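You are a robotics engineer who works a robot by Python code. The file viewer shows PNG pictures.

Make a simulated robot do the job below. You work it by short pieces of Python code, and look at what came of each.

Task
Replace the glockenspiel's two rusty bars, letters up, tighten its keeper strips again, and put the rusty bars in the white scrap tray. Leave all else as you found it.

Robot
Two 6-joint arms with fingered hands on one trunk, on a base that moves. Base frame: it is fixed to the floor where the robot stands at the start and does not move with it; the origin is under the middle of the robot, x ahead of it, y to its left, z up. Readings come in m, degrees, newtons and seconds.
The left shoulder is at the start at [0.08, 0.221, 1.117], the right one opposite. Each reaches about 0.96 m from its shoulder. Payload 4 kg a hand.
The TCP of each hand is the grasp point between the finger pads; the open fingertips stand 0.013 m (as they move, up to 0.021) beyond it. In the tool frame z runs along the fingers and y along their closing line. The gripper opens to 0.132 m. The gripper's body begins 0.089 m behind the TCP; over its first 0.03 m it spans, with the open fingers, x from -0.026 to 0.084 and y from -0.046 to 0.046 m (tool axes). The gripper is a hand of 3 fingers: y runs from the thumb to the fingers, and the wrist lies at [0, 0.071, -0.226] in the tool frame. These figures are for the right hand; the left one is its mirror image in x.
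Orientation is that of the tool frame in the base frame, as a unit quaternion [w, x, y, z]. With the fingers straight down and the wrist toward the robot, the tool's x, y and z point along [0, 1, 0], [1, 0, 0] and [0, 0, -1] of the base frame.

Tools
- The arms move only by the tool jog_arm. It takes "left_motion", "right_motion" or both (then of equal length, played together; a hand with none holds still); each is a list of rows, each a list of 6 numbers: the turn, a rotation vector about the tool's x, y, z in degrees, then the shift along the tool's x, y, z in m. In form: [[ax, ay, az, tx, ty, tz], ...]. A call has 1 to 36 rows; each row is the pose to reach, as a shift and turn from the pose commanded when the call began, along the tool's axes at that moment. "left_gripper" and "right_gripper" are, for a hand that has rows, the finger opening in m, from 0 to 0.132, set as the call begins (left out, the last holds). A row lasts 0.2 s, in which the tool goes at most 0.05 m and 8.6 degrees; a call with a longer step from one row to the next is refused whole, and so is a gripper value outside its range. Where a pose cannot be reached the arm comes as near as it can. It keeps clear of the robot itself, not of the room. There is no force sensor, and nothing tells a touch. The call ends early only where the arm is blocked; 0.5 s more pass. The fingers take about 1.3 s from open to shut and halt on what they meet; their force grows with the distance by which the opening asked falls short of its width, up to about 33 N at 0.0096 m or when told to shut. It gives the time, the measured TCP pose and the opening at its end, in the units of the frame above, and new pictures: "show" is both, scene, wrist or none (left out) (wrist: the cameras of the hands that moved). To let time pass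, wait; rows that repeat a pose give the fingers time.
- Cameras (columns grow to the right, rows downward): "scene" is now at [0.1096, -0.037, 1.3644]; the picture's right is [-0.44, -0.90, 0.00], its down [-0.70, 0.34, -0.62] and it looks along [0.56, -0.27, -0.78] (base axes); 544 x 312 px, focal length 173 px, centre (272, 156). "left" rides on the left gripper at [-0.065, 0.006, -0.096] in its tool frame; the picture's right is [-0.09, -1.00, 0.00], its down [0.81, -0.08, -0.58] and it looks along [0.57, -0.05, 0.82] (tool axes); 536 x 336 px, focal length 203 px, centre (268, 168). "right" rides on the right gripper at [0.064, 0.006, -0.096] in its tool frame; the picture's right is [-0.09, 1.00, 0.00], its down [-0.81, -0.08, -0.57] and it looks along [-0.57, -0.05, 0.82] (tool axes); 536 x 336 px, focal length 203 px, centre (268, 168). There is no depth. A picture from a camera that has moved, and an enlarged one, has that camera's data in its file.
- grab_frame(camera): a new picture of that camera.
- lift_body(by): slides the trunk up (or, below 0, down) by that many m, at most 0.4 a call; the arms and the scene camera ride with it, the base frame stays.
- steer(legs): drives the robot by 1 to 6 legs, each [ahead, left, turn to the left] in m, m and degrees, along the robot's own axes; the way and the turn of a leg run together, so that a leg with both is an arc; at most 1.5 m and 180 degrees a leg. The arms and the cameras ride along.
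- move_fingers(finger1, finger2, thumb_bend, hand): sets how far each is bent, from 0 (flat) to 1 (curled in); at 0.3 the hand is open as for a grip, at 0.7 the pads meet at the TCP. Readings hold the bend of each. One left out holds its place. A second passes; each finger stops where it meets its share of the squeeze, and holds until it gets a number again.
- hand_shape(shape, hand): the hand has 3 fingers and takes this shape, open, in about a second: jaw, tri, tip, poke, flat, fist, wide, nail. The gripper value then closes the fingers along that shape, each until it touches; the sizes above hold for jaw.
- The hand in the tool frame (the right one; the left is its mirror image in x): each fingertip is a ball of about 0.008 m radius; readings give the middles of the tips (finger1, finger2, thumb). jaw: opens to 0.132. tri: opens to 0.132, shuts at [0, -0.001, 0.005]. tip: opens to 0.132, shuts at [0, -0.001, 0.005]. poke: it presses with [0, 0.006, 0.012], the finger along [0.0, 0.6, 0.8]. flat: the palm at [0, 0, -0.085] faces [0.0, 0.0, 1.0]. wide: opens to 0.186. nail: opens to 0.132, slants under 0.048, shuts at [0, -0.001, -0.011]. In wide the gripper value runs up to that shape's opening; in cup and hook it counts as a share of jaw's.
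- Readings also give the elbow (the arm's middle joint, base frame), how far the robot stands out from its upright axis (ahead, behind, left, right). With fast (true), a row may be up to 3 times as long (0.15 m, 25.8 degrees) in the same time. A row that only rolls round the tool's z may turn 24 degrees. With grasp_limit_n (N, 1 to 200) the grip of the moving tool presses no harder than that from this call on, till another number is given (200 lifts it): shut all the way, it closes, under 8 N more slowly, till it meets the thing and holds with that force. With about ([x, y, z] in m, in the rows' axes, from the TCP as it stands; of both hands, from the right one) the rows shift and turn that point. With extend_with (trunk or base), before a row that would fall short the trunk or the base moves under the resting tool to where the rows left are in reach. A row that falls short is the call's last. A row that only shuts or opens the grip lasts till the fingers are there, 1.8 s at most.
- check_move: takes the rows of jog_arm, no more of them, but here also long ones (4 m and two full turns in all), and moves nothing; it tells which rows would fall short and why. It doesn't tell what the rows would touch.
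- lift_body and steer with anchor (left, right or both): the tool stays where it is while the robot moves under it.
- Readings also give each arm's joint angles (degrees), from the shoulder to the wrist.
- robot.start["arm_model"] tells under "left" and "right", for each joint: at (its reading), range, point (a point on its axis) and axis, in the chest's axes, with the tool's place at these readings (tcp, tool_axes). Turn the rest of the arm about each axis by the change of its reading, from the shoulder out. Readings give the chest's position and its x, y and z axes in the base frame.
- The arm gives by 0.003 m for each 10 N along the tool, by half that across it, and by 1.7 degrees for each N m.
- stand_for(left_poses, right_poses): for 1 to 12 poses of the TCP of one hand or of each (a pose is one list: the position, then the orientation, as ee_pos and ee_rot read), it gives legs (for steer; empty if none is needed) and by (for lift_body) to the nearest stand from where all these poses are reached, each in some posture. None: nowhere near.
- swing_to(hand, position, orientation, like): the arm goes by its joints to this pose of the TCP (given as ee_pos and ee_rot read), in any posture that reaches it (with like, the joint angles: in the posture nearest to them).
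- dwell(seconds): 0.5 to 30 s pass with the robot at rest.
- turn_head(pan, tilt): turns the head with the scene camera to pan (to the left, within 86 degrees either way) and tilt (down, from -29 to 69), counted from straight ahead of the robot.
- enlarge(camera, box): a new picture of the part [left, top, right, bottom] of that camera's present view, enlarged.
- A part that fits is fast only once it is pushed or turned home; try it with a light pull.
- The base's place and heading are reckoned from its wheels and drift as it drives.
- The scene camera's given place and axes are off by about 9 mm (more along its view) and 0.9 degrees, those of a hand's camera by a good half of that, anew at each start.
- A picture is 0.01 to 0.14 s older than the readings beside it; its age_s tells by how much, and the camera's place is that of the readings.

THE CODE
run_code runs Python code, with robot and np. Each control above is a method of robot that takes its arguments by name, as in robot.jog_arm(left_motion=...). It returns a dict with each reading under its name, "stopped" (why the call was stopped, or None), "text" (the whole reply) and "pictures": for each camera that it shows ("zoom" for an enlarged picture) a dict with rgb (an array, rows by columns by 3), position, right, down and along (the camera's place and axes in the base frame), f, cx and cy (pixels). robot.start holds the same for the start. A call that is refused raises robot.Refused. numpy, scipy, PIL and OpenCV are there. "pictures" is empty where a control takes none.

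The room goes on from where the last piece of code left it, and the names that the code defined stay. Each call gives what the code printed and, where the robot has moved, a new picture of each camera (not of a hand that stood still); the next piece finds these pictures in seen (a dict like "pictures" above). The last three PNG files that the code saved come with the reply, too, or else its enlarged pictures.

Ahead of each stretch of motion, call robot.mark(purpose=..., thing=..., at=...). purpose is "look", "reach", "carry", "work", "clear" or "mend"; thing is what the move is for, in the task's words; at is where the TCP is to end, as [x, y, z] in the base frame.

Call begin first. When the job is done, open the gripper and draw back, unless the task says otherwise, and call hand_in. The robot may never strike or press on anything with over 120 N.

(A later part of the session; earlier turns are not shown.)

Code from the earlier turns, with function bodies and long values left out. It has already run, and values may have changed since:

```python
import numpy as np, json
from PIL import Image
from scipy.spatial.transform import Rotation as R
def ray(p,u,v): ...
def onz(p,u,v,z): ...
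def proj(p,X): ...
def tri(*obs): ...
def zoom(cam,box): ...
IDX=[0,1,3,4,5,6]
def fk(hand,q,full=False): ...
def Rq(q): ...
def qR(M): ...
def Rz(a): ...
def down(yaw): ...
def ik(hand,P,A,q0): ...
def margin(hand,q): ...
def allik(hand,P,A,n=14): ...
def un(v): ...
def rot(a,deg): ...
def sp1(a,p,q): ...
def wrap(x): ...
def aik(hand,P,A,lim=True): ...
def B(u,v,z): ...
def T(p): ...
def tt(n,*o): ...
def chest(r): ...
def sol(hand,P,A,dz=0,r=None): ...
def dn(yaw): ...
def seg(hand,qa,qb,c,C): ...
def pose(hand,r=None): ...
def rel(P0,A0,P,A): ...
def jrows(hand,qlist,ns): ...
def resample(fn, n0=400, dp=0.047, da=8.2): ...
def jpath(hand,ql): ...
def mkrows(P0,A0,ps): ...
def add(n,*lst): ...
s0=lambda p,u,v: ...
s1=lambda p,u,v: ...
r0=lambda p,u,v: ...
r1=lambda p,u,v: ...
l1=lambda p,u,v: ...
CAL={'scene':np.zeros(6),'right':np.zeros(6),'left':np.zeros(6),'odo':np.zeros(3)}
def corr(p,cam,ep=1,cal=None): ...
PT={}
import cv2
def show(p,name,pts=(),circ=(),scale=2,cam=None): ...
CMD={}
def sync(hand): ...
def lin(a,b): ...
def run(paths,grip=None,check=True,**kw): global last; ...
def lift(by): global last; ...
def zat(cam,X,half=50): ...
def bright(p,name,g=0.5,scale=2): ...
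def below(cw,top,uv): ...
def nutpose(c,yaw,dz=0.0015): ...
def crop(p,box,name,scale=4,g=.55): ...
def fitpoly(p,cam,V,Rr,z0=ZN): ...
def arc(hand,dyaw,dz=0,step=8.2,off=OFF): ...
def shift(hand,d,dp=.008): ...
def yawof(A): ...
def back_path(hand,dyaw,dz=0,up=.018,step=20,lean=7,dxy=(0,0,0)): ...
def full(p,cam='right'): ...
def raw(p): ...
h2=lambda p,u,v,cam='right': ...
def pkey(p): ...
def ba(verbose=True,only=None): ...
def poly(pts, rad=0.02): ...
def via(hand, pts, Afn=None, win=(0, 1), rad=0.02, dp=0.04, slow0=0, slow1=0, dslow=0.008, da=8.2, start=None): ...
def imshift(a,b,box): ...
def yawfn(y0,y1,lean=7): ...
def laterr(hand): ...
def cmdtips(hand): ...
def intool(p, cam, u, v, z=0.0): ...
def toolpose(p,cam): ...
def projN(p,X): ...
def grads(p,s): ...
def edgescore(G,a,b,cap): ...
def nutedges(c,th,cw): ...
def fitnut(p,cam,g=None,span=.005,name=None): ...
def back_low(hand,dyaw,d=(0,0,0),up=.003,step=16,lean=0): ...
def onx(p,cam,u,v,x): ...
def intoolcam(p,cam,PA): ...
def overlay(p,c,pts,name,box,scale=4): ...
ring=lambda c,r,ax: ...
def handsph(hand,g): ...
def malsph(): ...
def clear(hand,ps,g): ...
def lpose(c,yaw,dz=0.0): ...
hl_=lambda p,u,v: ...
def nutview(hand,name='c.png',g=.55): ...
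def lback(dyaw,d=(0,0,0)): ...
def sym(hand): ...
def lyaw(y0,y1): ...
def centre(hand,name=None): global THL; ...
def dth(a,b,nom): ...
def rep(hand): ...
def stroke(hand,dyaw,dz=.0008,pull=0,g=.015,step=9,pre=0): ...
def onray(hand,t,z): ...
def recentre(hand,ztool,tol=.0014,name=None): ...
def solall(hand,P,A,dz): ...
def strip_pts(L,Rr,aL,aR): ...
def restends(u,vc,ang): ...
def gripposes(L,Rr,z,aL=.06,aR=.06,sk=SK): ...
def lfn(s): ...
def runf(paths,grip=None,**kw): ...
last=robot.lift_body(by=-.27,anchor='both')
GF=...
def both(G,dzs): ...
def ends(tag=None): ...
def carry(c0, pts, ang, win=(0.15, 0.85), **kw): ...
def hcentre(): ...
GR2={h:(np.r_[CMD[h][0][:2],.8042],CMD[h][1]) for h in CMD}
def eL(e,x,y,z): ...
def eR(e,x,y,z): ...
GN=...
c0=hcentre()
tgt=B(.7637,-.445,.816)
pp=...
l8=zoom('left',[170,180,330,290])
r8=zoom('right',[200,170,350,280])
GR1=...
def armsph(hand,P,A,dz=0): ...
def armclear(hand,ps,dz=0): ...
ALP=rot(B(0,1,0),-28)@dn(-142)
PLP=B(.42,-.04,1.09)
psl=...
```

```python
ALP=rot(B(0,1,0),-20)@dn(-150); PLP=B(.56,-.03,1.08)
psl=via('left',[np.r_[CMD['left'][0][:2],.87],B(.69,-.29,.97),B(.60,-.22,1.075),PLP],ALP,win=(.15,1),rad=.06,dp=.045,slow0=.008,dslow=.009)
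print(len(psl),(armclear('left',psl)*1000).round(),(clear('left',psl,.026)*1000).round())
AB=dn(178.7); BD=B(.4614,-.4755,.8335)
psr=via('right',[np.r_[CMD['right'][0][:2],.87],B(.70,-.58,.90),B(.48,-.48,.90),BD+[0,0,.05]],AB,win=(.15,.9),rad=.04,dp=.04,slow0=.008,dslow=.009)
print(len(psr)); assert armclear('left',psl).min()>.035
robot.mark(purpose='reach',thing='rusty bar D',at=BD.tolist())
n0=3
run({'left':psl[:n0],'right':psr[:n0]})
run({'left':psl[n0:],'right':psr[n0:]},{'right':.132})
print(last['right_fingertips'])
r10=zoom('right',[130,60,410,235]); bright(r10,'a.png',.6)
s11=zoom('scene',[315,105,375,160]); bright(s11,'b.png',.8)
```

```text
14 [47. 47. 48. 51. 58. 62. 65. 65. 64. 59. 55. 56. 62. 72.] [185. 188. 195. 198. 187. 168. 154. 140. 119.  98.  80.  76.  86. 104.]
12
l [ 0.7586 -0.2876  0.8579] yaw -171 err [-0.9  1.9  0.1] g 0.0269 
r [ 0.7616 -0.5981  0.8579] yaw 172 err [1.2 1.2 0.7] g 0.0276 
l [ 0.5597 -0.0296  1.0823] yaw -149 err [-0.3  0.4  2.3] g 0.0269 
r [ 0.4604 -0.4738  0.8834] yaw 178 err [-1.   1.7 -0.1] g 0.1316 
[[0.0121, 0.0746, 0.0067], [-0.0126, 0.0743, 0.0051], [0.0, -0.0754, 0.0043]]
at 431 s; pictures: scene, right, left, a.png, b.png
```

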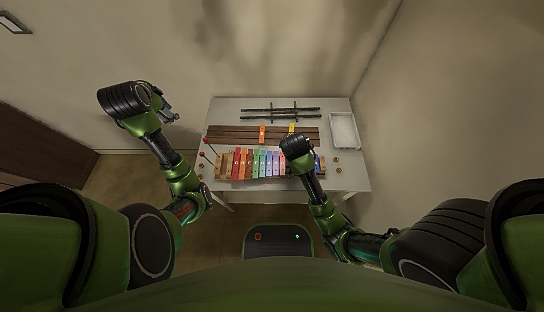

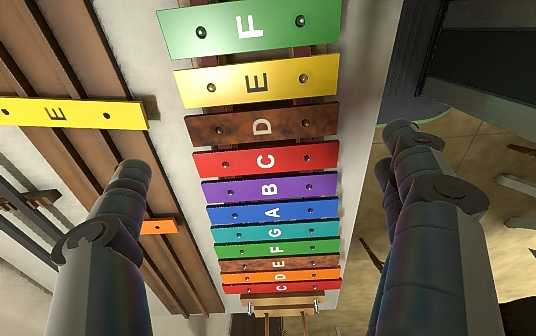

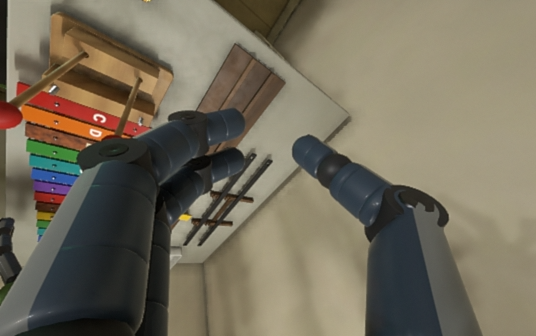

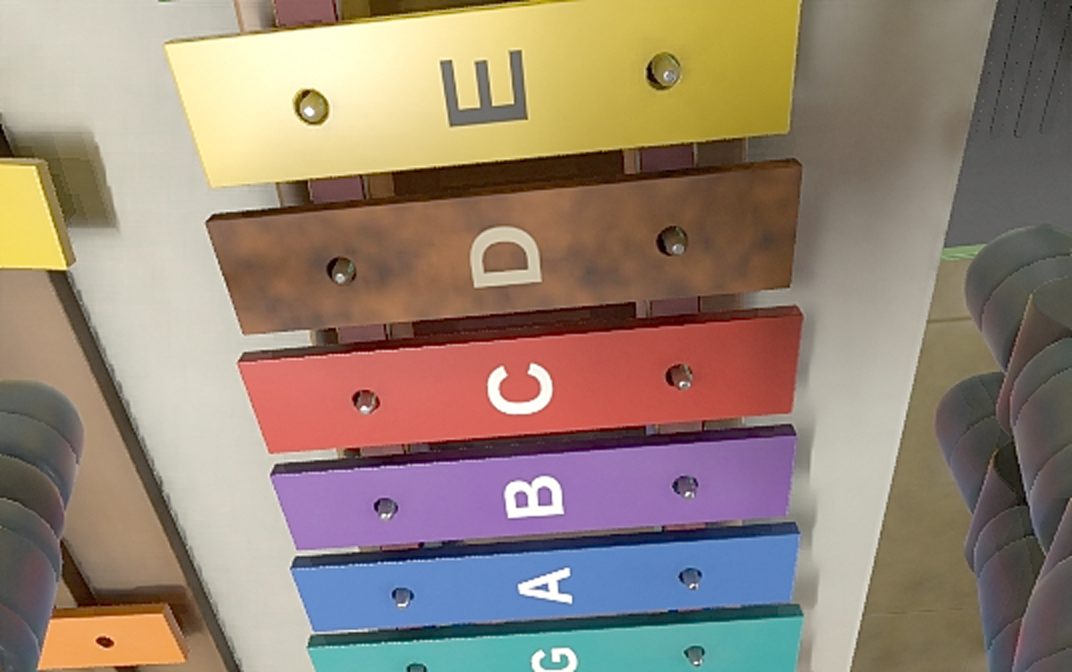

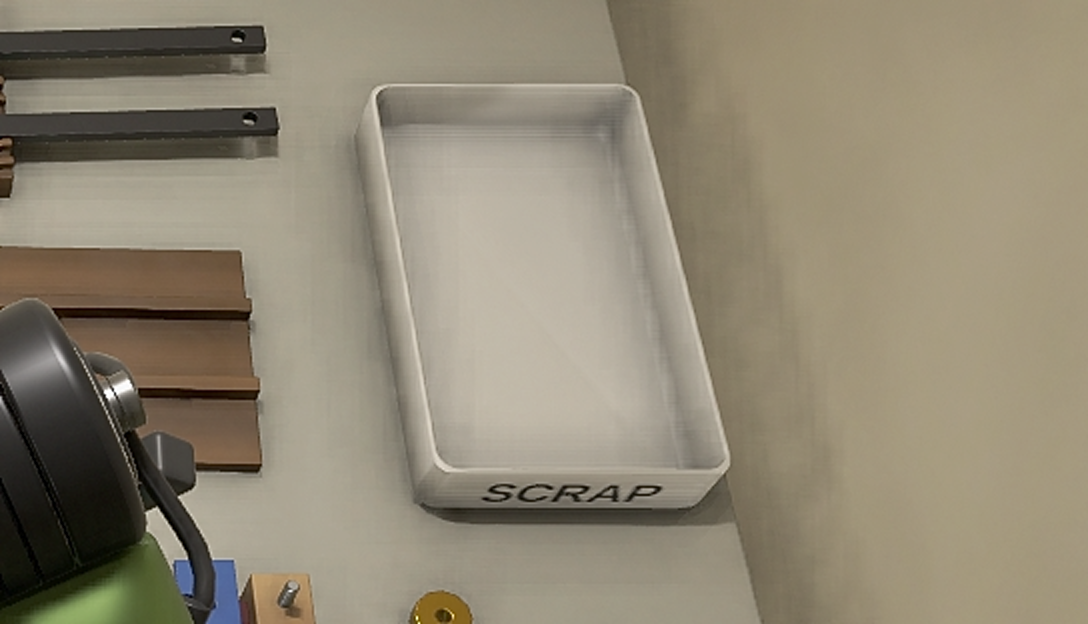

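```python
ZB=.8335
cw=corr(r10,'right'); tr=toolpose(r10,'right')[0]
Q=np.array([T(onz(cw,u/2,v/2,ZB)) for u,v in[(207,224),(801,168),(792,286),(243,334)]]); print(Q,Q.mean(0),'tcp',T(tr),T(CMD['right'][0]))
H=np.array([T(onz(cw,u/2,v/2,ZB)) for u,v in[(342,270),(672,240)]]); print(H,np.linalg.norm(H[0]-H[1]),np.degrees(np.arctan2(*(H[0]-H[1])[1::-1])))
print('len',np.linalg.norm(Q[0]-Q[1]),np.linalg.norm(Q[2]-Q[3]),'w',np.linalg.norm(Q[0]-Q[3]),np.linalg.norm(Q[1]-Q[2]))
cs=corr(s11,'scene')
b=onz(cs,280,508/2,.7805); print(T(b),below(cs,b,[292,235]))
for uv in[(374,85),(639,85),(731,472),(436,472)]: print(T(onz(cs,uv[0]/2,uv[1]/2,.813)))
print('check strips holes',T(onz(cs,249/2,119/2,.8015)),T(onz(cs,238/2,37/2,.8015)))
for roll in(0,6,12):
    for yaw in(158,163,168,173):
        A=rot(B(1,0,0),-roll)@dn(yaw)
        print(roll,yaw,solall('right',B(.665,-.775,.80),A,0)[0][IDX].round(), end=' | ')
    print()
```

```text
[[ 0.5186 -0.4884  0.8335]
 [ 0.4073 -0.4865  0.8335]
 [ 0.4072 -0.4629  0.8335]
 [ 0.5193 -0.4647  0.8335]] [ 0.4631 -0.4757  0.8335] tcp [ 0.4621 -0.4708  0.8825] [ 0.4614 -0.4755  0.8835]
[[ 0.4954 -0.4764  0.8335]
 [ 0.4308 -0.4753  0.8335]] 0.06458506905033269 -0.9538142885113123
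len 0.11125439992209707 0.11214002211223481 w 0.02371354903834164 0.023548228126751836
[ 0.5549 -0.7774  0.7805] (np.float64(-0.03243331370459505), array([1.2515, 0.9249]))
[ 0.7753 -0.7197  0.813 ]
[ 0.772 -0.848  0.813]
[ 0.5535 -0.8398  0.813 ]
[ 0.5561 -0.7118  0.813 ]
check strips holes [ 0.7653 -0.6599  0.8015] [ 0.8183 -0.6613  0.8015]
0 158 [  12.   21.   83.   -7.  -64. -170.] | 0 163 [  13.   21.   83.   -3.  -64. -176.] | 0 168 [ 14.  21.  83.   1. -64. 178.] | 0 173 [ 14.  21.  83.   5. -64. 172.] | 
6 158 [  10.   20.   83.  -14.  -63. -168.] | 6 163 [  10.   20.   83.  -10.  -63. -174.] | 6 168 [ 11.  20.  84.  -6. -63. 180.] | 6 173 [ 12.  20.  84.  -2. -63. 173.] | 
12 158 [   7.   20.   83.  -21.  -62. -166.] | 12 163 [   8.   19.   83.  -17.  -61. -173.] | 12 168 [   8.   19.   84.  -13.  -61. -179.] | 12 173 [  9.  19.  84.  -9. -61. 175.] |
at 431 s; pictures: none, as the robot has not moved
```

```python
print(pose('right')[0],last['right_joint angles'])
p=robot.grab_frame(camera='right')['pictures']['right']; print(p['position'],r10['position'],T(toolpose(p,'right')[0]),yawof(toolpose(p,'right')[1]))
print(cmdtips('right'))
c,C=chest(last); pf,af=fk('right',np.array(last['right_joint angles'])); print(T(c+C@pf))
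print(np.degrees(R.from_matrix(pose('right')[1]@CMD['right'][1].T).as_rotvec()),np.degrees(R.from_matrix(toolpose(p,'right')[1]@CMD['right'][1].T).as_rotvec()))
print([intool(r10,'right',u/2,v/2,.05) for u,v in[(342,270),(672,240)]])
```

```text
[ 0.5357 -0.3866  0.8834] [-30.7, -0.9, 0.0, 126.2, -20.2, -89.7, -154.5]
[ 0.5402 -0.4474  0.9787] [ 0.5402 -0.4474  0.9787] [ 0.4621 -0.4708  0.8825] 178.58534910990937
[[ 0.7 -0.1  0.6]
 [ 0.5 -0.8 -0. ]
 [-0.1 -0.   0.2]]
[ 0.4585 -0.4734  0.8836]
[-0.224  -0.2609 -0.2631] [-0.1356 -0.1584 -0.1148]
[array([ 0.0042, -0.0335,  0.05  ]), array([0.0047, 0.0315, 0.05  ])]
at 431 s; pictures: scene
```

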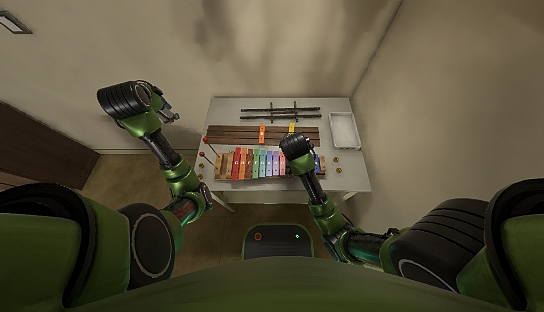

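```python
P,A=CMD['right']; gp=P+A@np.array([.0055,-.001,0]); gp[2]=.8355
GD=(gp,A)
run({'right':[(gp+[0,0,z],A) for z in(.03,.014,.005,0)]},{'right':.128})
BOXB=[120,85,420,245]
def barview(name='a.png',box=None):
    p=zoom('right',box or BOXB); bright(p,name,.6); return p
b0=barview(); print(last['right_fingertips'])
```

```text
r [ 0.4627 -0.4811  0.8368] yaw 178 err [ 0.4 -0.   1.3] g 0.1282 
[[0.0115, 0.072, 0.0048], [-0.0128, 0.0719, 0.0064], [0.0, -0.0732, 0.0043]]
at 432 s; pictures: scene, right, a.png
```

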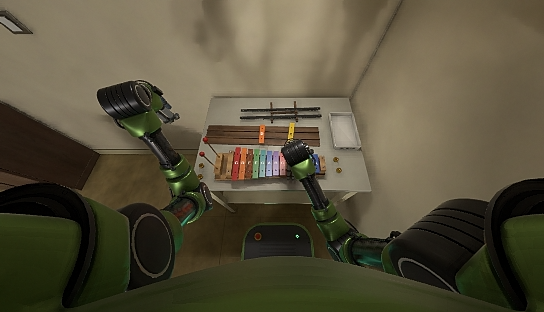

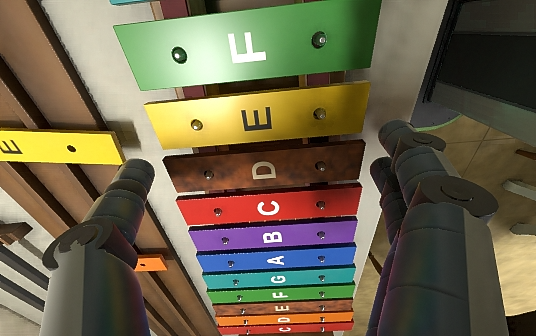

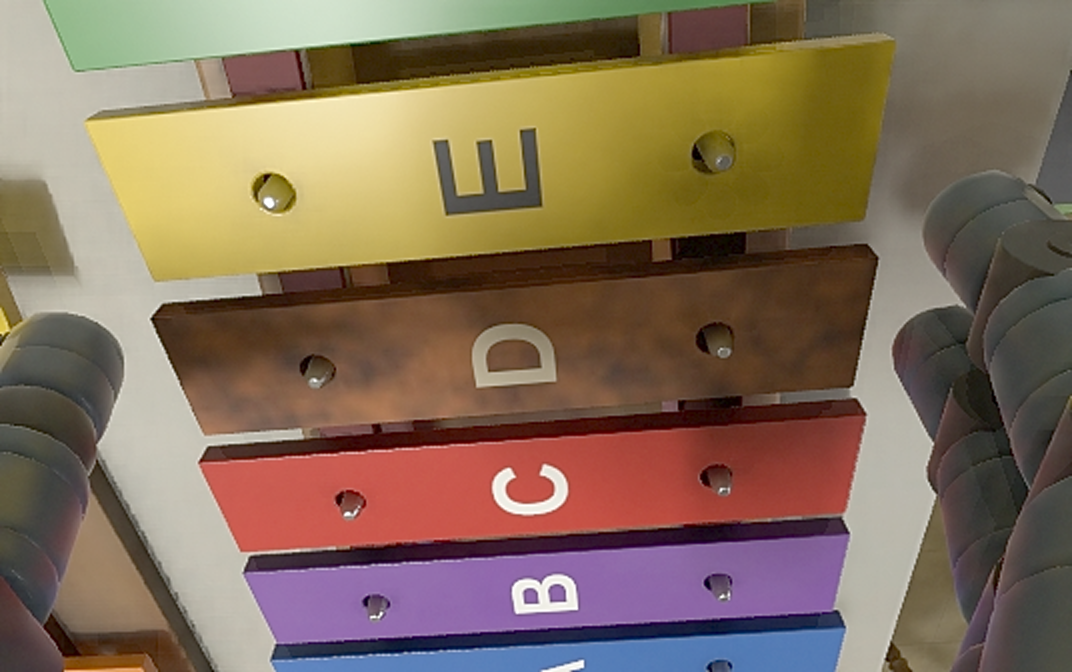

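```python
def pair(p,a,b,L,cam='right',sc=2):
    # two points at equal tool height, a known distance apart -> their tool coordinates
    from scipy.optimize import brentq
    f=lambda z:np.linalg.norm(intool(p,cam,a[0]/sc,a[1]/sc,z)-intool(p,cam,b[0]/sc,b[1]/sc,z))-L
    z=brentq(f,-.04,.15); return intool(p,cam,a[0]/sc,a[1]/sc,z),intool(p,cam,b[0]/sc,b[1]/sc,z)
print(pair(b0,(317,371),(715,338),.0649)); print(pair(r10,(342,270),(672,240),.0649))
for uv in[(153,321),(877,258),(853,386),(206,435)]: print(intool(b0,'right',uv[0]/2,uv[1]/2,.0025))
P,A=toolpose(b0,'right'); tips=[P+A@np.array(t) for t in[(.012,.072,.005),(-.012,.072,.005),(0,-.073,.004)]]
show(dict(b0,rgb=(255*(b0['rgb']/255.)**.6).astype(np.uint8)),'a.png',tips,[(t,.008) for t in tips],cam='right')
```

```text
(array([-0.0033, -0.0322,  0.0031]), array([-0.0026,  0.0327,  0.0031]))
(array([ 0.0043, -0.0335,  0.0498]), array([0.0048, 0.0314, 0.0498]))
[ 0.0089 -0.055   0.0025]
[0.01   0.0556 0.0025]
[-0.0139  0.0559  0.0025]
[-0.0147 -0.0547  0.0025]
at 432 s; pictures: a.png
```

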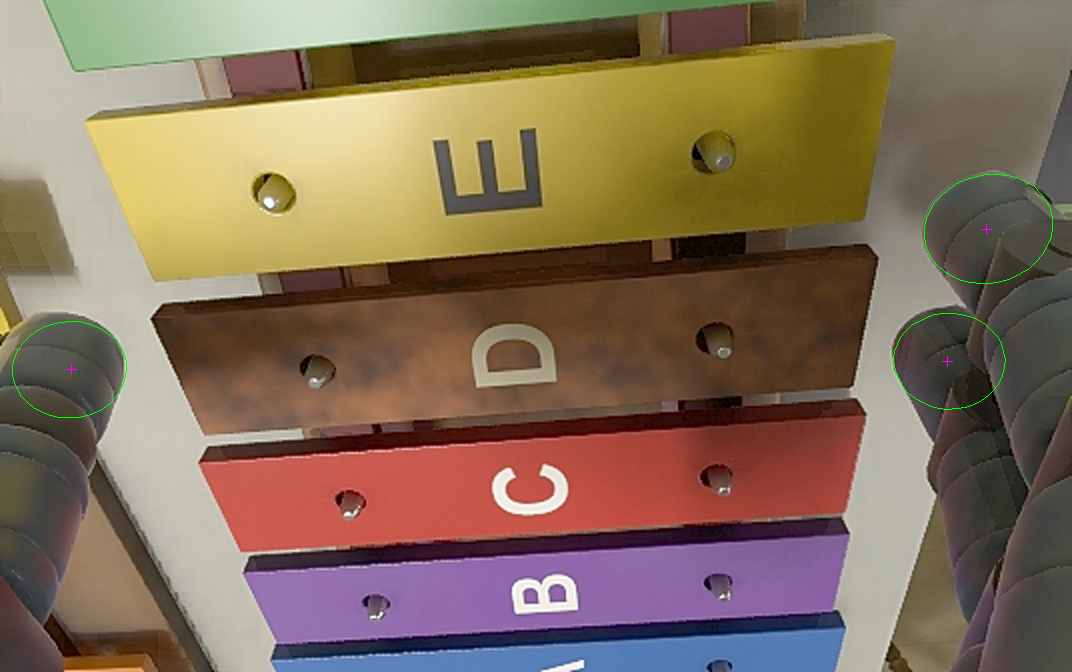

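```python
P,A=CMD['right']; gp=P+A@np.array([-.0016,.0002,.0008]); GD=(gp,A)
run({'right':[GD,GD]},{'right':.119})
run({'right':[GD]},{'right':.105}); print(last['right_fingertips'])
b1=barview('b.png')
robot.mark(purpose='carry',thing='rusty bar D',at=B(.665,-.80,.797).tolist())
run({'right':[(gp+[0,0,z],A) for z in(.003,.007,.012,.02,.03)]}); print(last['right_fingertips'])
b2=barview('a.png')
```

```text
r [ 0.464  -0.4785  0.8365] yaw 178 err [1.8 0.9 1.8] g 0.1202 
r [ 0.4642 -0.4807  0.8352] yaw 179 err [ 2.1 -1.3  0.5] g 0.114 
[[0.0119, 0.0591, 0.0073], [-0.0125, 0.0646, 0.0062], [-0.0002, -0.059, 0.0056]]
r [ 0.462  -0.479   0.8648] yaw 179 err [-0.1  0.4  0.1] g 0.1092 
[[0.0117, 0.0545, 0.0082], [-0.0122, 0.0681, 0.0052], [-0.0003, -0.055, 0.0063]]
at 436 s; pictures: scene, right, b.png, a.png
```

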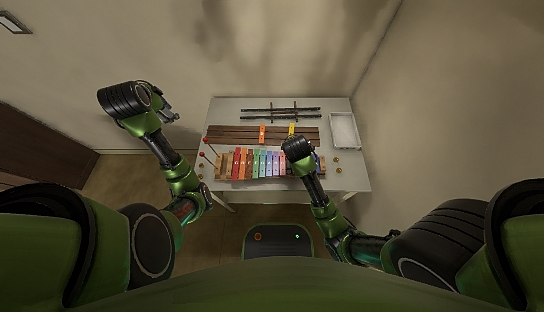

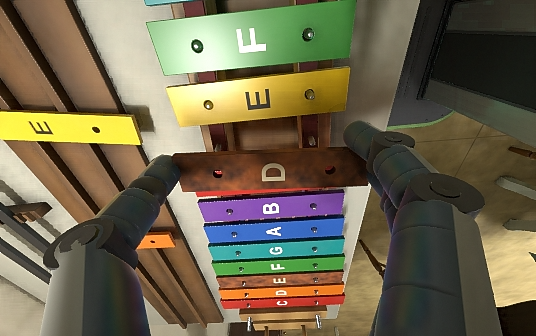

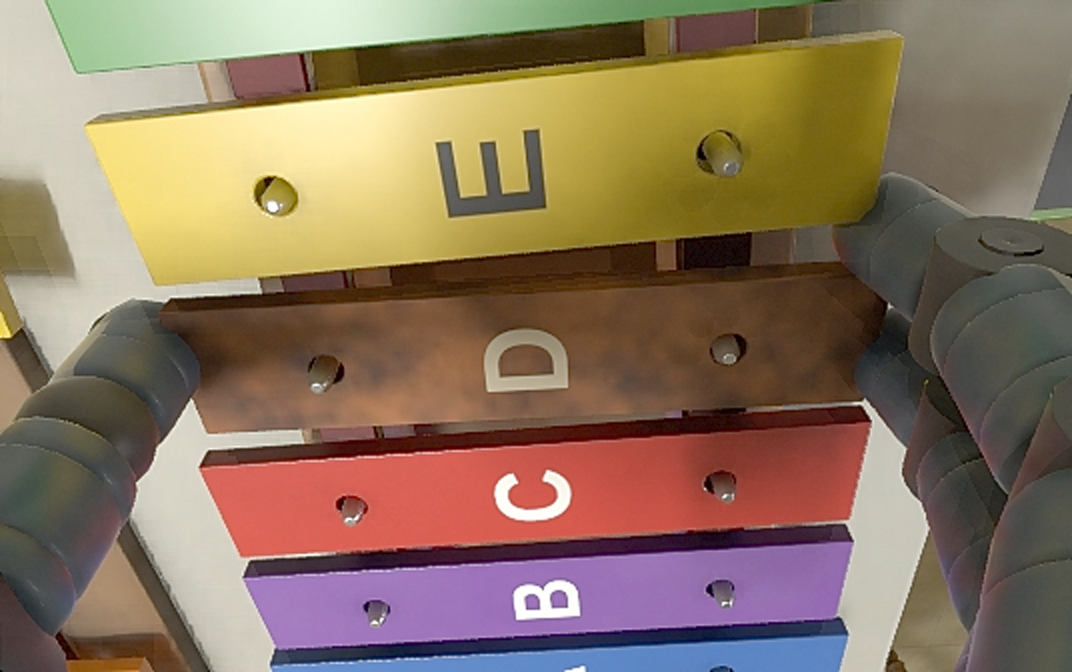

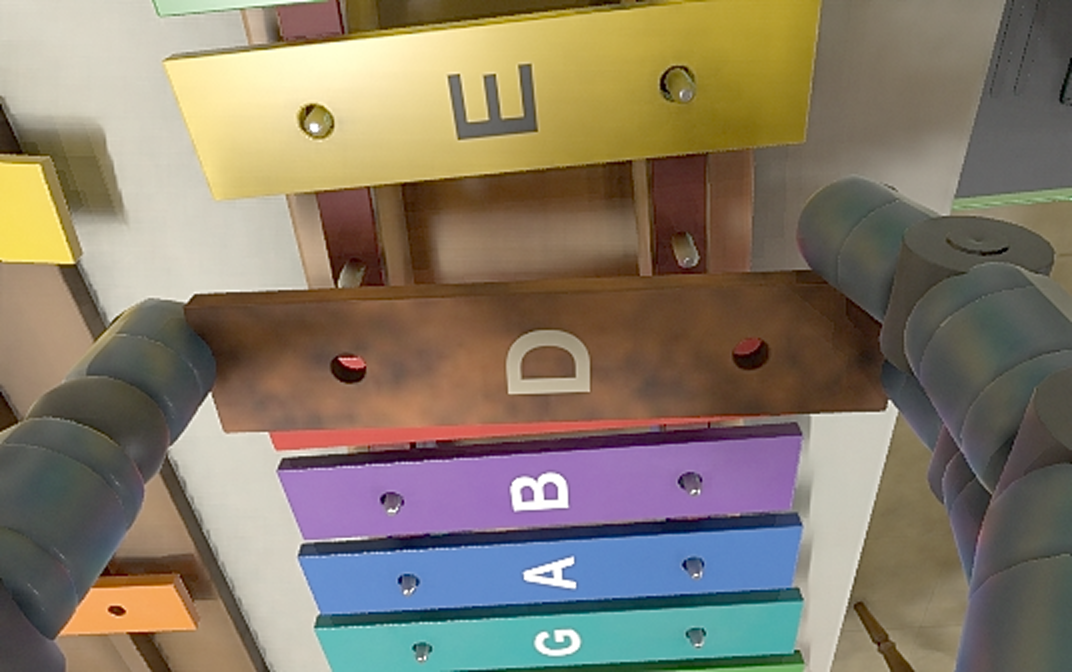

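```python
print(last['right_bend'],last['right_grip_width'],last['time'])
b3=zoom('right',[320,100,440,200]); bright(b3,'a.png',.5)
b4=barview('b.png'); print(imshift(b2,b4,(130,150,420,205)))
print(pair(b4,(349,367),(750,353),.0649))
```

```text
[0.42, 0.34, 0.38] 0.1092 435.9
[-0.0016  0.0014]
(array([-0.0025, -0.0265,  0.0024]), array([-0.0055,  0.0383,  0.0024]))
at 436 s; pictures: a.png, b.png
```

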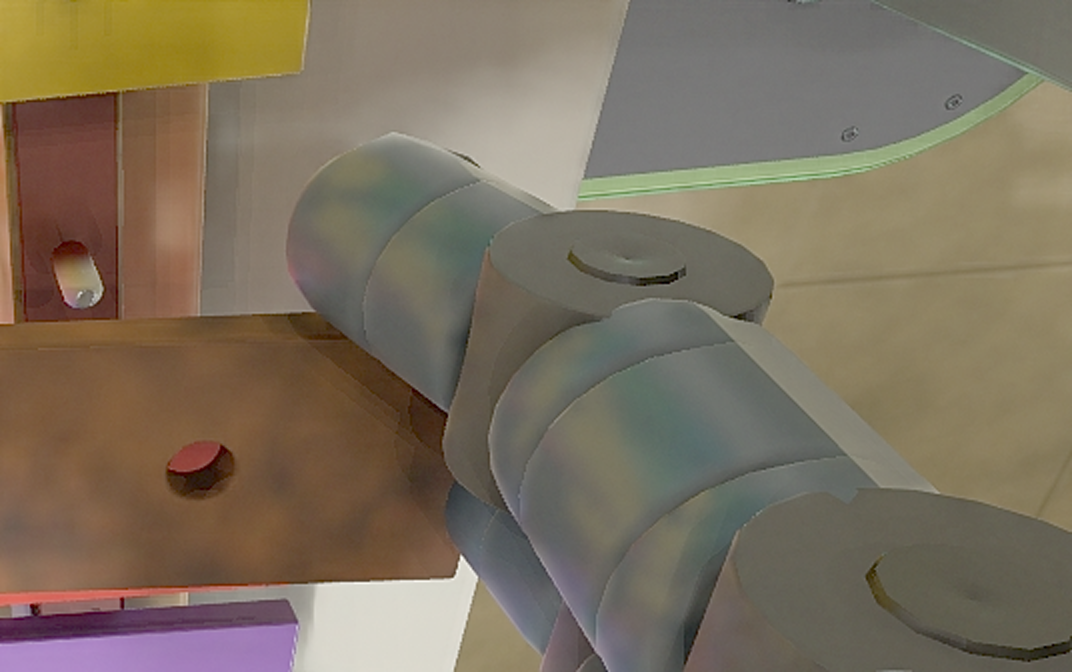

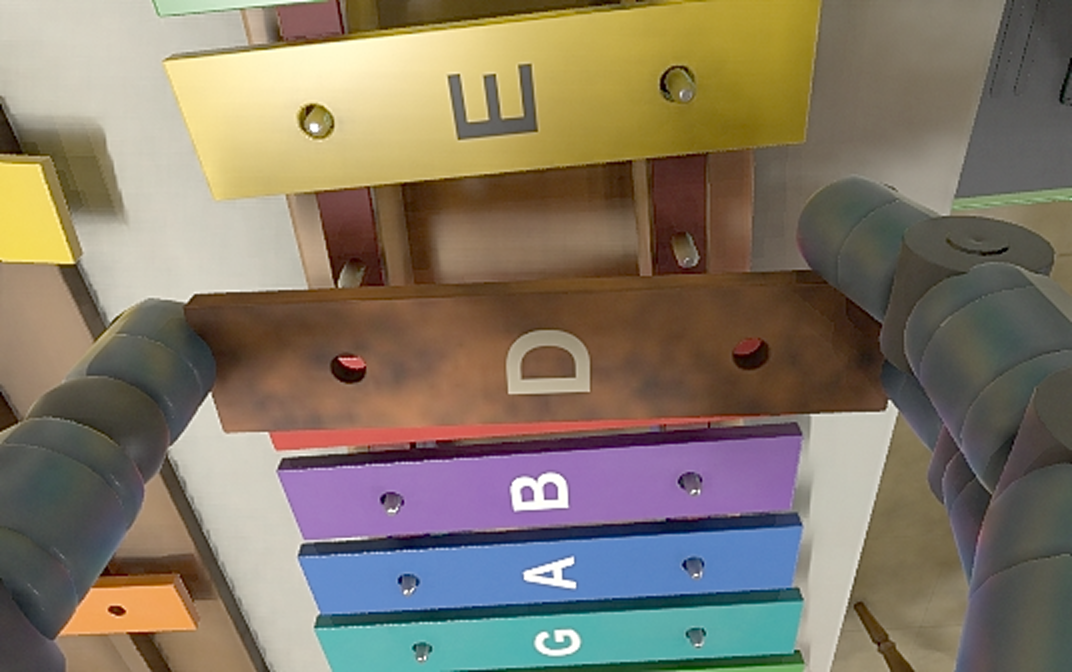

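```python
AT=dn(156); tp=B(.662,-.779,.7995)
ps=via('right',[np.r_[CMD['right'][0][:2],.89],B(.60,-.66,.885),np.r_[tp[:2],.865],tp],AT,win=(.1,.7),rad=.03,dp=.04,slow0=.005,slow1=.012,dslow=.009)
print(len(ps))
run({'right':ps}); print(last['right_fingertips'])
```

```text
15
r [ 0.6643 -0.78    0.7994] yaw 156 err [ 2.3 -1.  -0.1] g 0.1069 
[[0.0117, 0.0581, 0.0058], [-0.0115, 0.0653, 0.0049], [0.0001, -0.0594, 0.0045]]
at 440 s; pictures: scene, right
```

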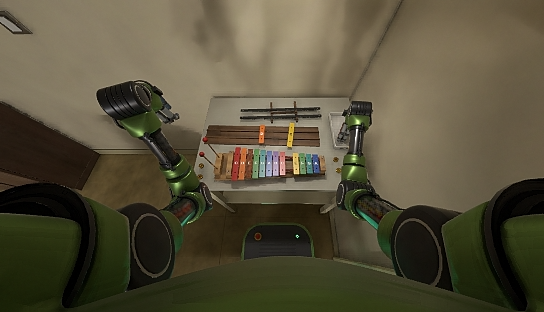

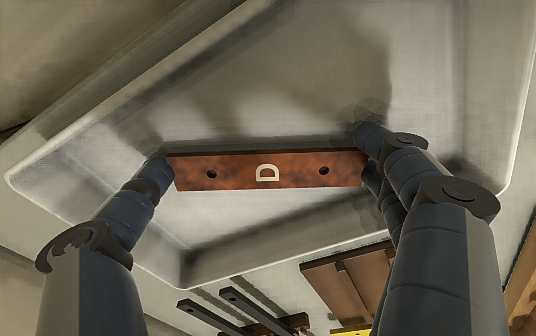

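```python
run({'right':shift('right',[0,0,-.0025],.003)})
P,A=CMD['right']
robot.mark(purpose='clear',thing='rusty bar D',at=(P+[0,0,.06]).tolist())
run({'right':[(P,A)]},{'right':.126})
t1=robot.grab_frame(camera='right')['pictures']['right']; bright(t1,'a.png',.8)
ND=(PT['nDn']+PT['nDf'])/2; d=T(PT['nDf']-PT['nDn']); yD=180+np.degrees(np.arctan2(d[1],d[0])); print(T(ND),yD)
ps=via('right',[np.r_[P[:2],.87],B(.655,-.60,.88),np.r_[ND[:2],.875],np.r_[ND[:2],.838]],dn(yD),win=(.15,.8),rad=.035,dp=.045,slow0=.012,slow1=.003,dslow=.012)
robot.mark(purpose='reach',thing='new bar D',at=ND.tolist())
run({'right':ps})
b5=barview('b.png')
```

```text
r [ 0.6633 -0.7796  0.7971] yaw 156 err [ 1.3 -0.6  0.1] g 0.1064 
r [ 0.6624 -0.7783  0.7982] yaw 156 err [0.4 0.7 1.2] g 0.1275 
[ 0.6494 -0.3425  0.8017] 177.39079185391546
r [ 0.6502 -0.3414  0.8367] yaw 177 err [ 0.8  1.1 -1.3] g 0.1269
at 445 s; pictures: scene, right, a.png, b.png
```

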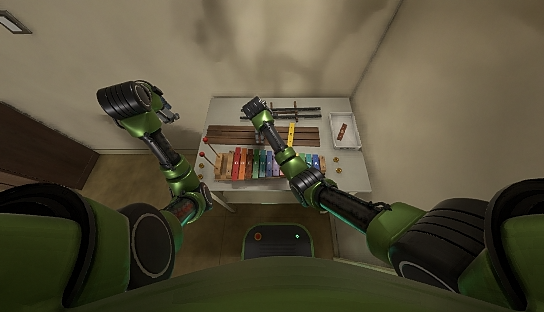

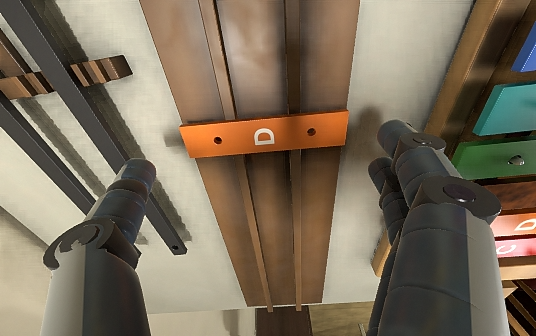

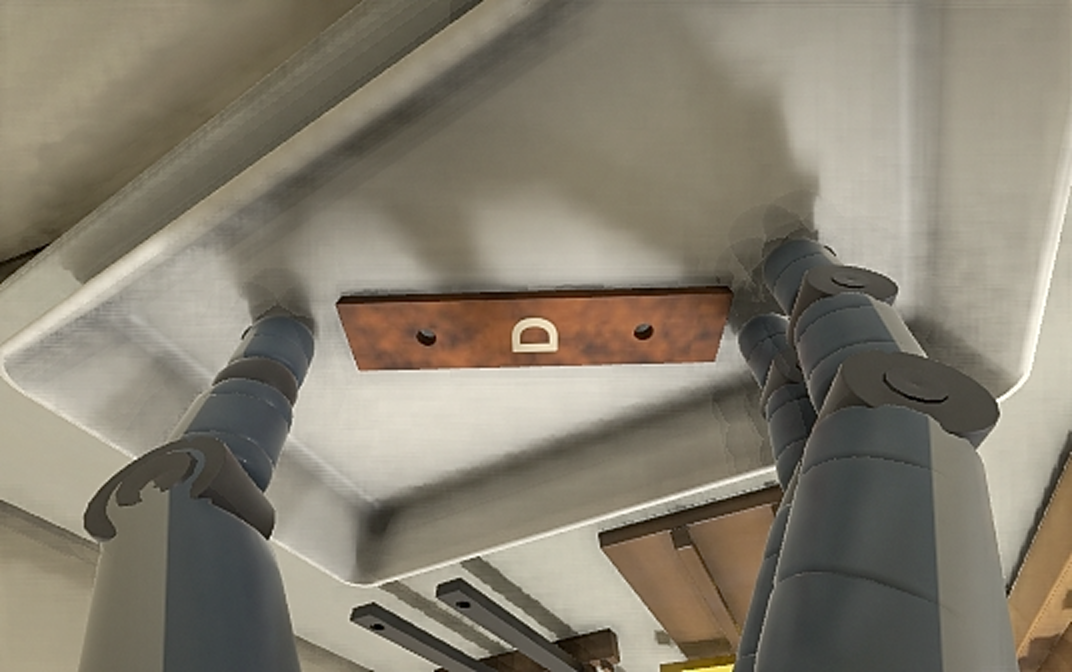

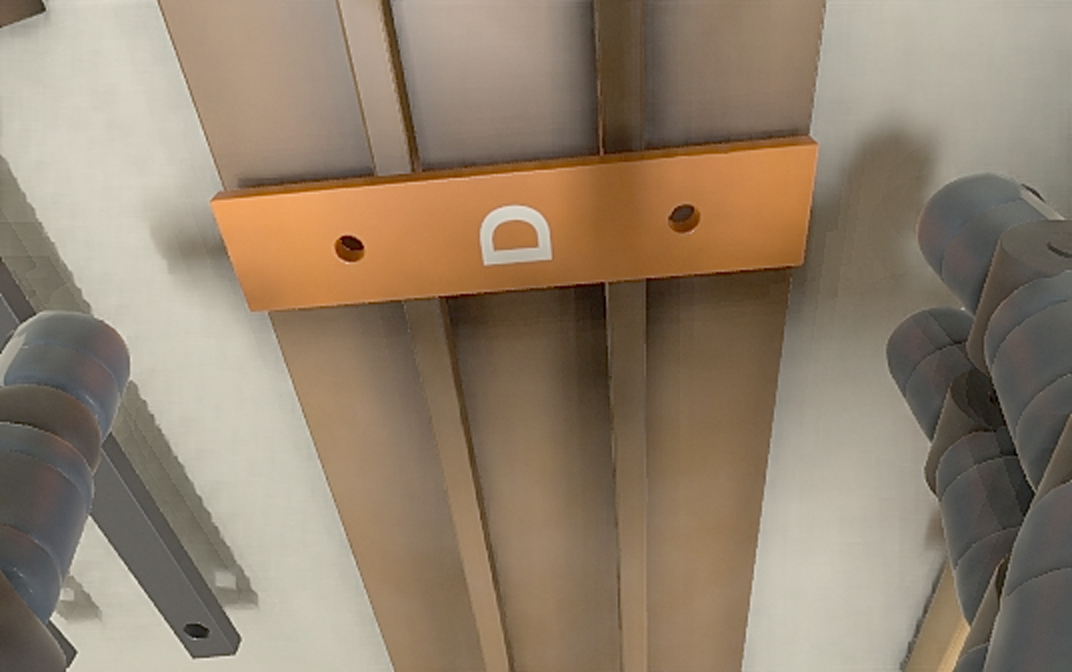

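```python
import inspect
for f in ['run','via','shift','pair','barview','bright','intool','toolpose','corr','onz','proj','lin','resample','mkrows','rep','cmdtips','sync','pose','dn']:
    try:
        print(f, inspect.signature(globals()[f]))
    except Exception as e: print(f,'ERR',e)
print(pair(b5,(349,248),(684,218),.0649))
print({k:v for k,v in last.items() if k not in('text','pictures')})
b6=barview('b6')
```

```text
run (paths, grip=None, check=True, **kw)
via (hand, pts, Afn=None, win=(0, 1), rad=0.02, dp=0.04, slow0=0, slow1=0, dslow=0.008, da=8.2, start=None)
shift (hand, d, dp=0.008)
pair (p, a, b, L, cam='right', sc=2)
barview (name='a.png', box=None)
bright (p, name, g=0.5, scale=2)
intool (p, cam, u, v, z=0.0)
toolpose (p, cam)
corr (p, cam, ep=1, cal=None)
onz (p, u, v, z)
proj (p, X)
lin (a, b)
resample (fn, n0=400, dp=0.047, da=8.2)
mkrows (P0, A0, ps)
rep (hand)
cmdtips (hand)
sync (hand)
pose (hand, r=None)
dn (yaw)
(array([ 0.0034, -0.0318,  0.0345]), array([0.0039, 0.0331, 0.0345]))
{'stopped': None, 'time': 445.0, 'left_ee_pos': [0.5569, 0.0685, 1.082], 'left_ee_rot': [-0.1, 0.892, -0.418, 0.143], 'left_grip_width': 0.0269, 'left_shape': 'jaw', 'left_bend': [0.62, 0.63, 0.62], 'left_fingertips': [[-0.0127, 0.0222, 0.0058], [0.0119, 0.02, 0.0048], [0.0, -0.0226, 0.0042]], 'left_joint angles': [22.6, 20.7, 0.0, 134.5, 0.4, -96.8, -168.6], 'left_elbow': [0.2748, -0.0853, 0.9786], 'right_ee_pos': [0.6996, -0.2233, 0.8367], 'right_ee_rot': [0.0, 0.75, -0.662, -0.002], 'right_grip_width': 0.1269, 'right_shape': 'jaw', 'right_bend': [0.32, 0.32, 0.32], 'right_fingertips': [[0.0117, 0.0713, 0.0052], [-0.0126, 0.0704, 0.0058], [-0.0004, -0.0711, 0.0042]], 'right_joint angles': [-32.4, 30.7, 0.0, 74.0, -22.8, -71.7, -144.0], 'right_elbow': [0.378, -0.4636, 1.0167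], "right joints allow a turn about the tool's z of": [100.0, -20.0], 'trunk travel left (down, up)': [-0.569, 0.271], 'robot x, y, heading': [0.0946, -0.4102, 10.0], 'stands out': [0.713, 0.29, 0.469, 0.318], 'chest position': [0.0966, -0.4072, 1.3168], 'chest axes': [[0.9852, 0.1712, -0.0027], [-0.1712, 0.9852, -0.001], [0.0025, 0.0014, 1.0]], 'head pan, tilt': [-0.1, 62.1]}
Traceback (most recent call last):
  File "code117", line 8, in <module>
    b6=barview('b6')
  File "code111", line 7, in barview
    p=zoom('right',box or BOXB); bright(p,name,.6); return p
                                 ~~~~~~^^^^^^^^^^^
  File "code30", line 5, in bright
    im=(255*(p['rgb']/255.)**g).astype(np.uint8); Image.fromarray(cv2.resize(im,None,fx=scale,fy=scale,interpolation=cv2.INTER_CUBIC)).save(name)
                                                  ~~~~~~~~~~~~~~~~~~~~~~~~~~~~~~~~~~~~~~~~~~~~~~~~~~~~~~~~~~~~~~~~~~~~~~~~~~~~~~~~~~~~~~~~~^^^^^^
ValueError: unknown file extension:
at 445 s; pictures: 597_zoom.png
```

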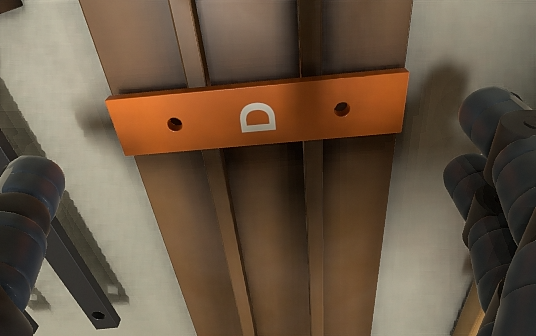

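```python
p=robot.grab_frame(camera='scene')['pictures']['scene']; bright(p,'s.png',.7)
p=robot.grab_frame(camera='right')['pictures']['right']; bright(p,'r.png',.7)
bright(b2,'b2.png',.6)
print(BOXB, GD, T(GD[0]) if isinstance(GD,tuple) else '')
print(CMD)
```

```text
[120, 85, 420, 245] (array([ 0.5383, -0.3919,  0.8347]), array([[ 0.1513, -0.9885,  0.    ],
       [-0.9885, -0.1513,  0.    ],
       [ 0.    ,  0.    , -1.    ]])) [ 0.4621 -0.4794  0.8347]
{'left': (array([0.5567, 0.0677, 1.08  ]), array([[ 0.6131, -0.7146,  0.3368],
       [-0.7713, -0.6337,  0.0594],
       [ 0.171 , -0.2962, -0.9397]])), 'right': (array([ 0.699 , -0.2245,  0.838 ]), array([[ 0.1286, -0.9917,  0.    ],
       [-0.9917, -0.1286,  0.    ],
       [ 0.    ,  0.    , -1.    ]]))}
at 445 s; pictures: s.png, r.png, b2.png
```

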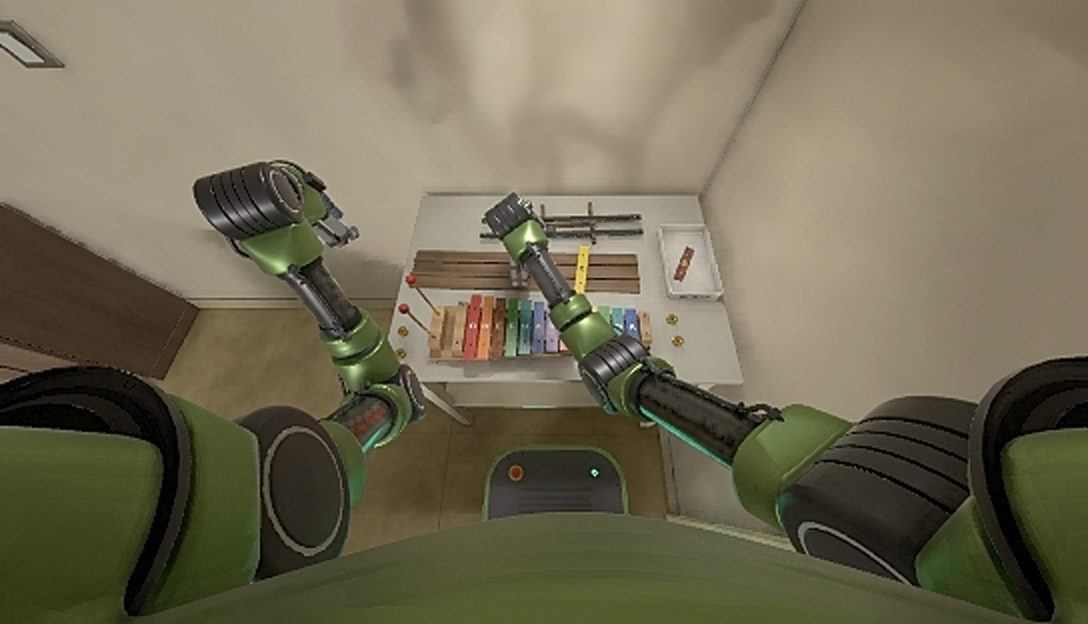

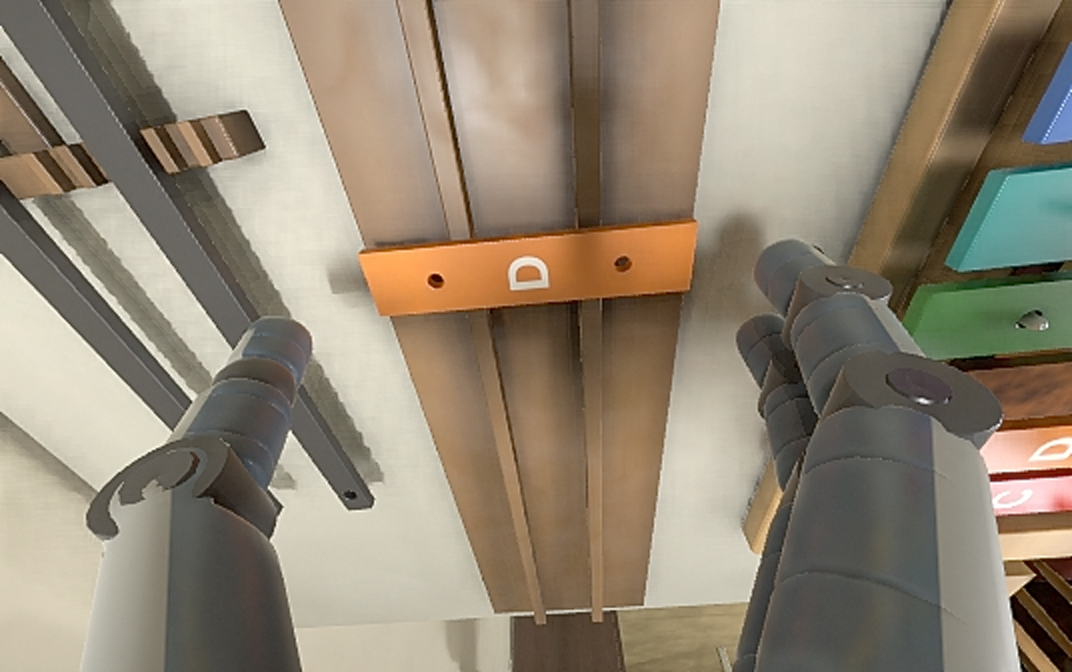

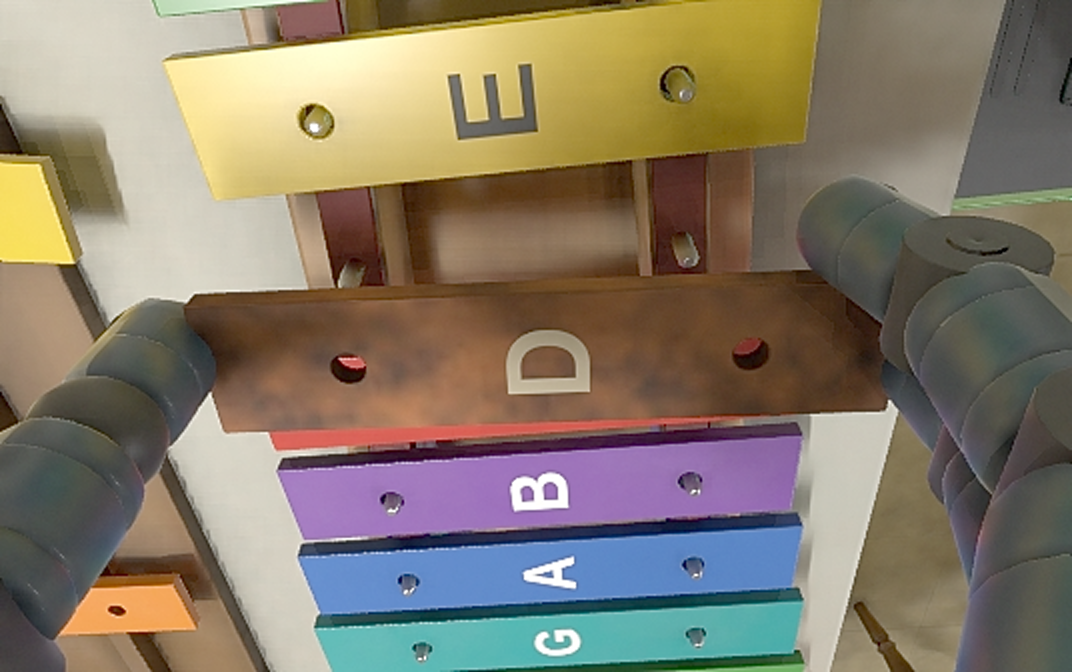

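```python
p=zoom('right',[100,85,440,265])
print({k:(np.round(v,4) if k!='rgb' else v.shape) for k,v in p.items()})
print(CAL)
def toolproj(p,X,cam='right'):
    q=corr(p,cam); Pt,At=toolpose(p,cam)
    W=Pt+At@np.array(X); u=proj(q,W); d=(W-np.array(q['position']))
    return np.array(u[:2]), q['f']*0.008/np.linalg.norm(d)
im=(255*(p['rgb']/255.)**.6).astype(np.uint8); im=cv2.resize(im,None,fx=2,fy=2,interpolation=cv2.INTER_CUBIC)
for X in [(0.012,0.0712,0.005),(-0.012,0.0712,0.005),(0,-0.0715,0.004)]:
    q=corr(p,'right'); Pt,At=toolpose(p,'right'); W=Pt+At@np.array(X); d=W-np.array(q['position']); d/=np.linalg.norm(d)
    e1=np.cross(d,[0,0,1]); e1/=np.linalg.norm(e1); e2=np.cross(d,e1)
    for a in np.linspace(0,2*np.pi,40):
        u=proj(q,W+0.008*(np.cos(a)*e1+np.sin(a)*e2)); cv2.circle(im,(int(2*u[0]+.5),int(2*u[1]+.5)),1,(255,255,0),-1)
Image.fromarray(im).save('a.png')
```

```text
{'position': array([ 0.702 , -0.2869,  0.9321]), 'right': array([-0.9995, -0.0319,  0.0035]), 'down': array([-0.0241,  0.8173,  0.5757]), 'along': array([-0.0212,  0.5752, -0.8177]), 'f': np.float64(320.2), 'cx': np.float64(264.8), 'cy': np.float64(157.0), 'age_s': np.float64(0.046), 'rgb': (336, 536, 3)}
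{'scene': array([-0.0116, -0.0174,  0.0136, -0.0108, -0.0056, -0.015 ]), 'right': array([ 0.0097,  0.0051, -0.002 ,  0.0027, -0.0019,  0.0021]), 'left': array([-0.0028, -0.0012, -0.0021, -0.0009,  0.0072,  0.0079]), 'odo': array([ 0.0058,  0.0015, -0.008 ])}
at 445 s; pictures: a.png
```

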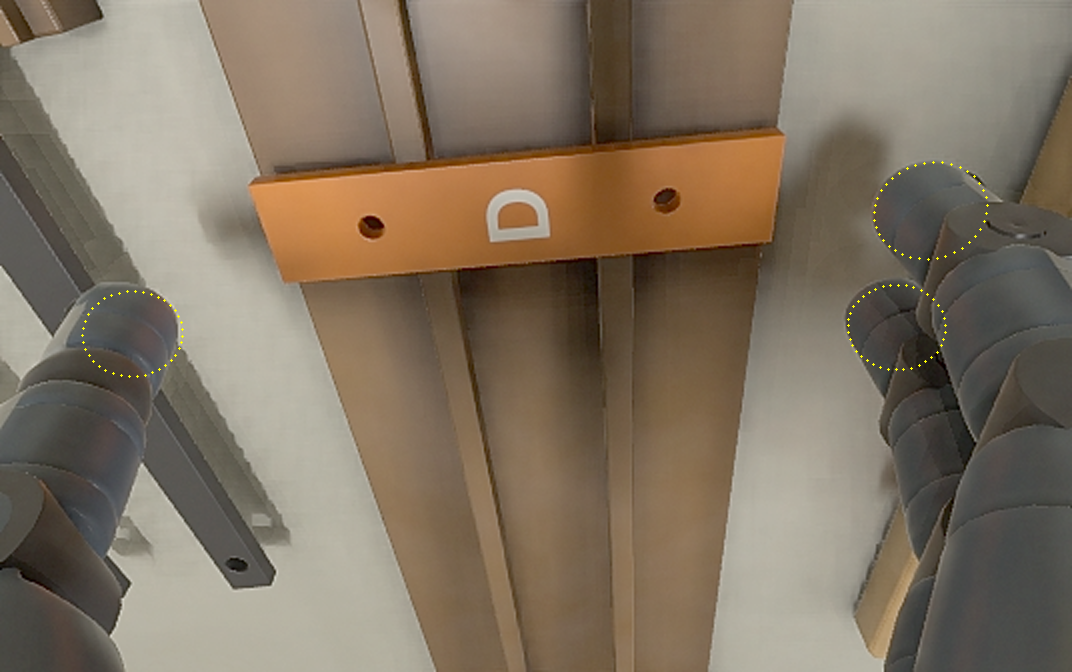

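```python
P0,A0=CMD['right']
P1=P0+A0@np.array([0.0032,0.0006,0.0]); P1[2]=0.8045
A1=dn(177.8)
robot.mark(purpose='reach',thing='new D bar',at=P1.round(4).tolist())
ps=[]
for s,sz in [(0.5,0.35),(0.9,0.68),(1,0.9),(1,1)]:
    P=P0+(P1-P0)*s; P[2]=P0[2]+(P1[2]-P0[2])*sz
    ps.append((P,dn(177.4+0.4*s)))
run({'right':ps}); rep('right')
b6=barview('b6.png')
```

```text
r [ 0.6475 -0.3465  0.8034] yaw 178 err [-1.2 -0.9 -1.1] g 0.1269 
r [ 0.6475 -0.3465  0.8034] yaw 178 err [-1.2 -0.9 -1.1] g 0.1269
at 446 s; pictures: scene, right, b6.png
```

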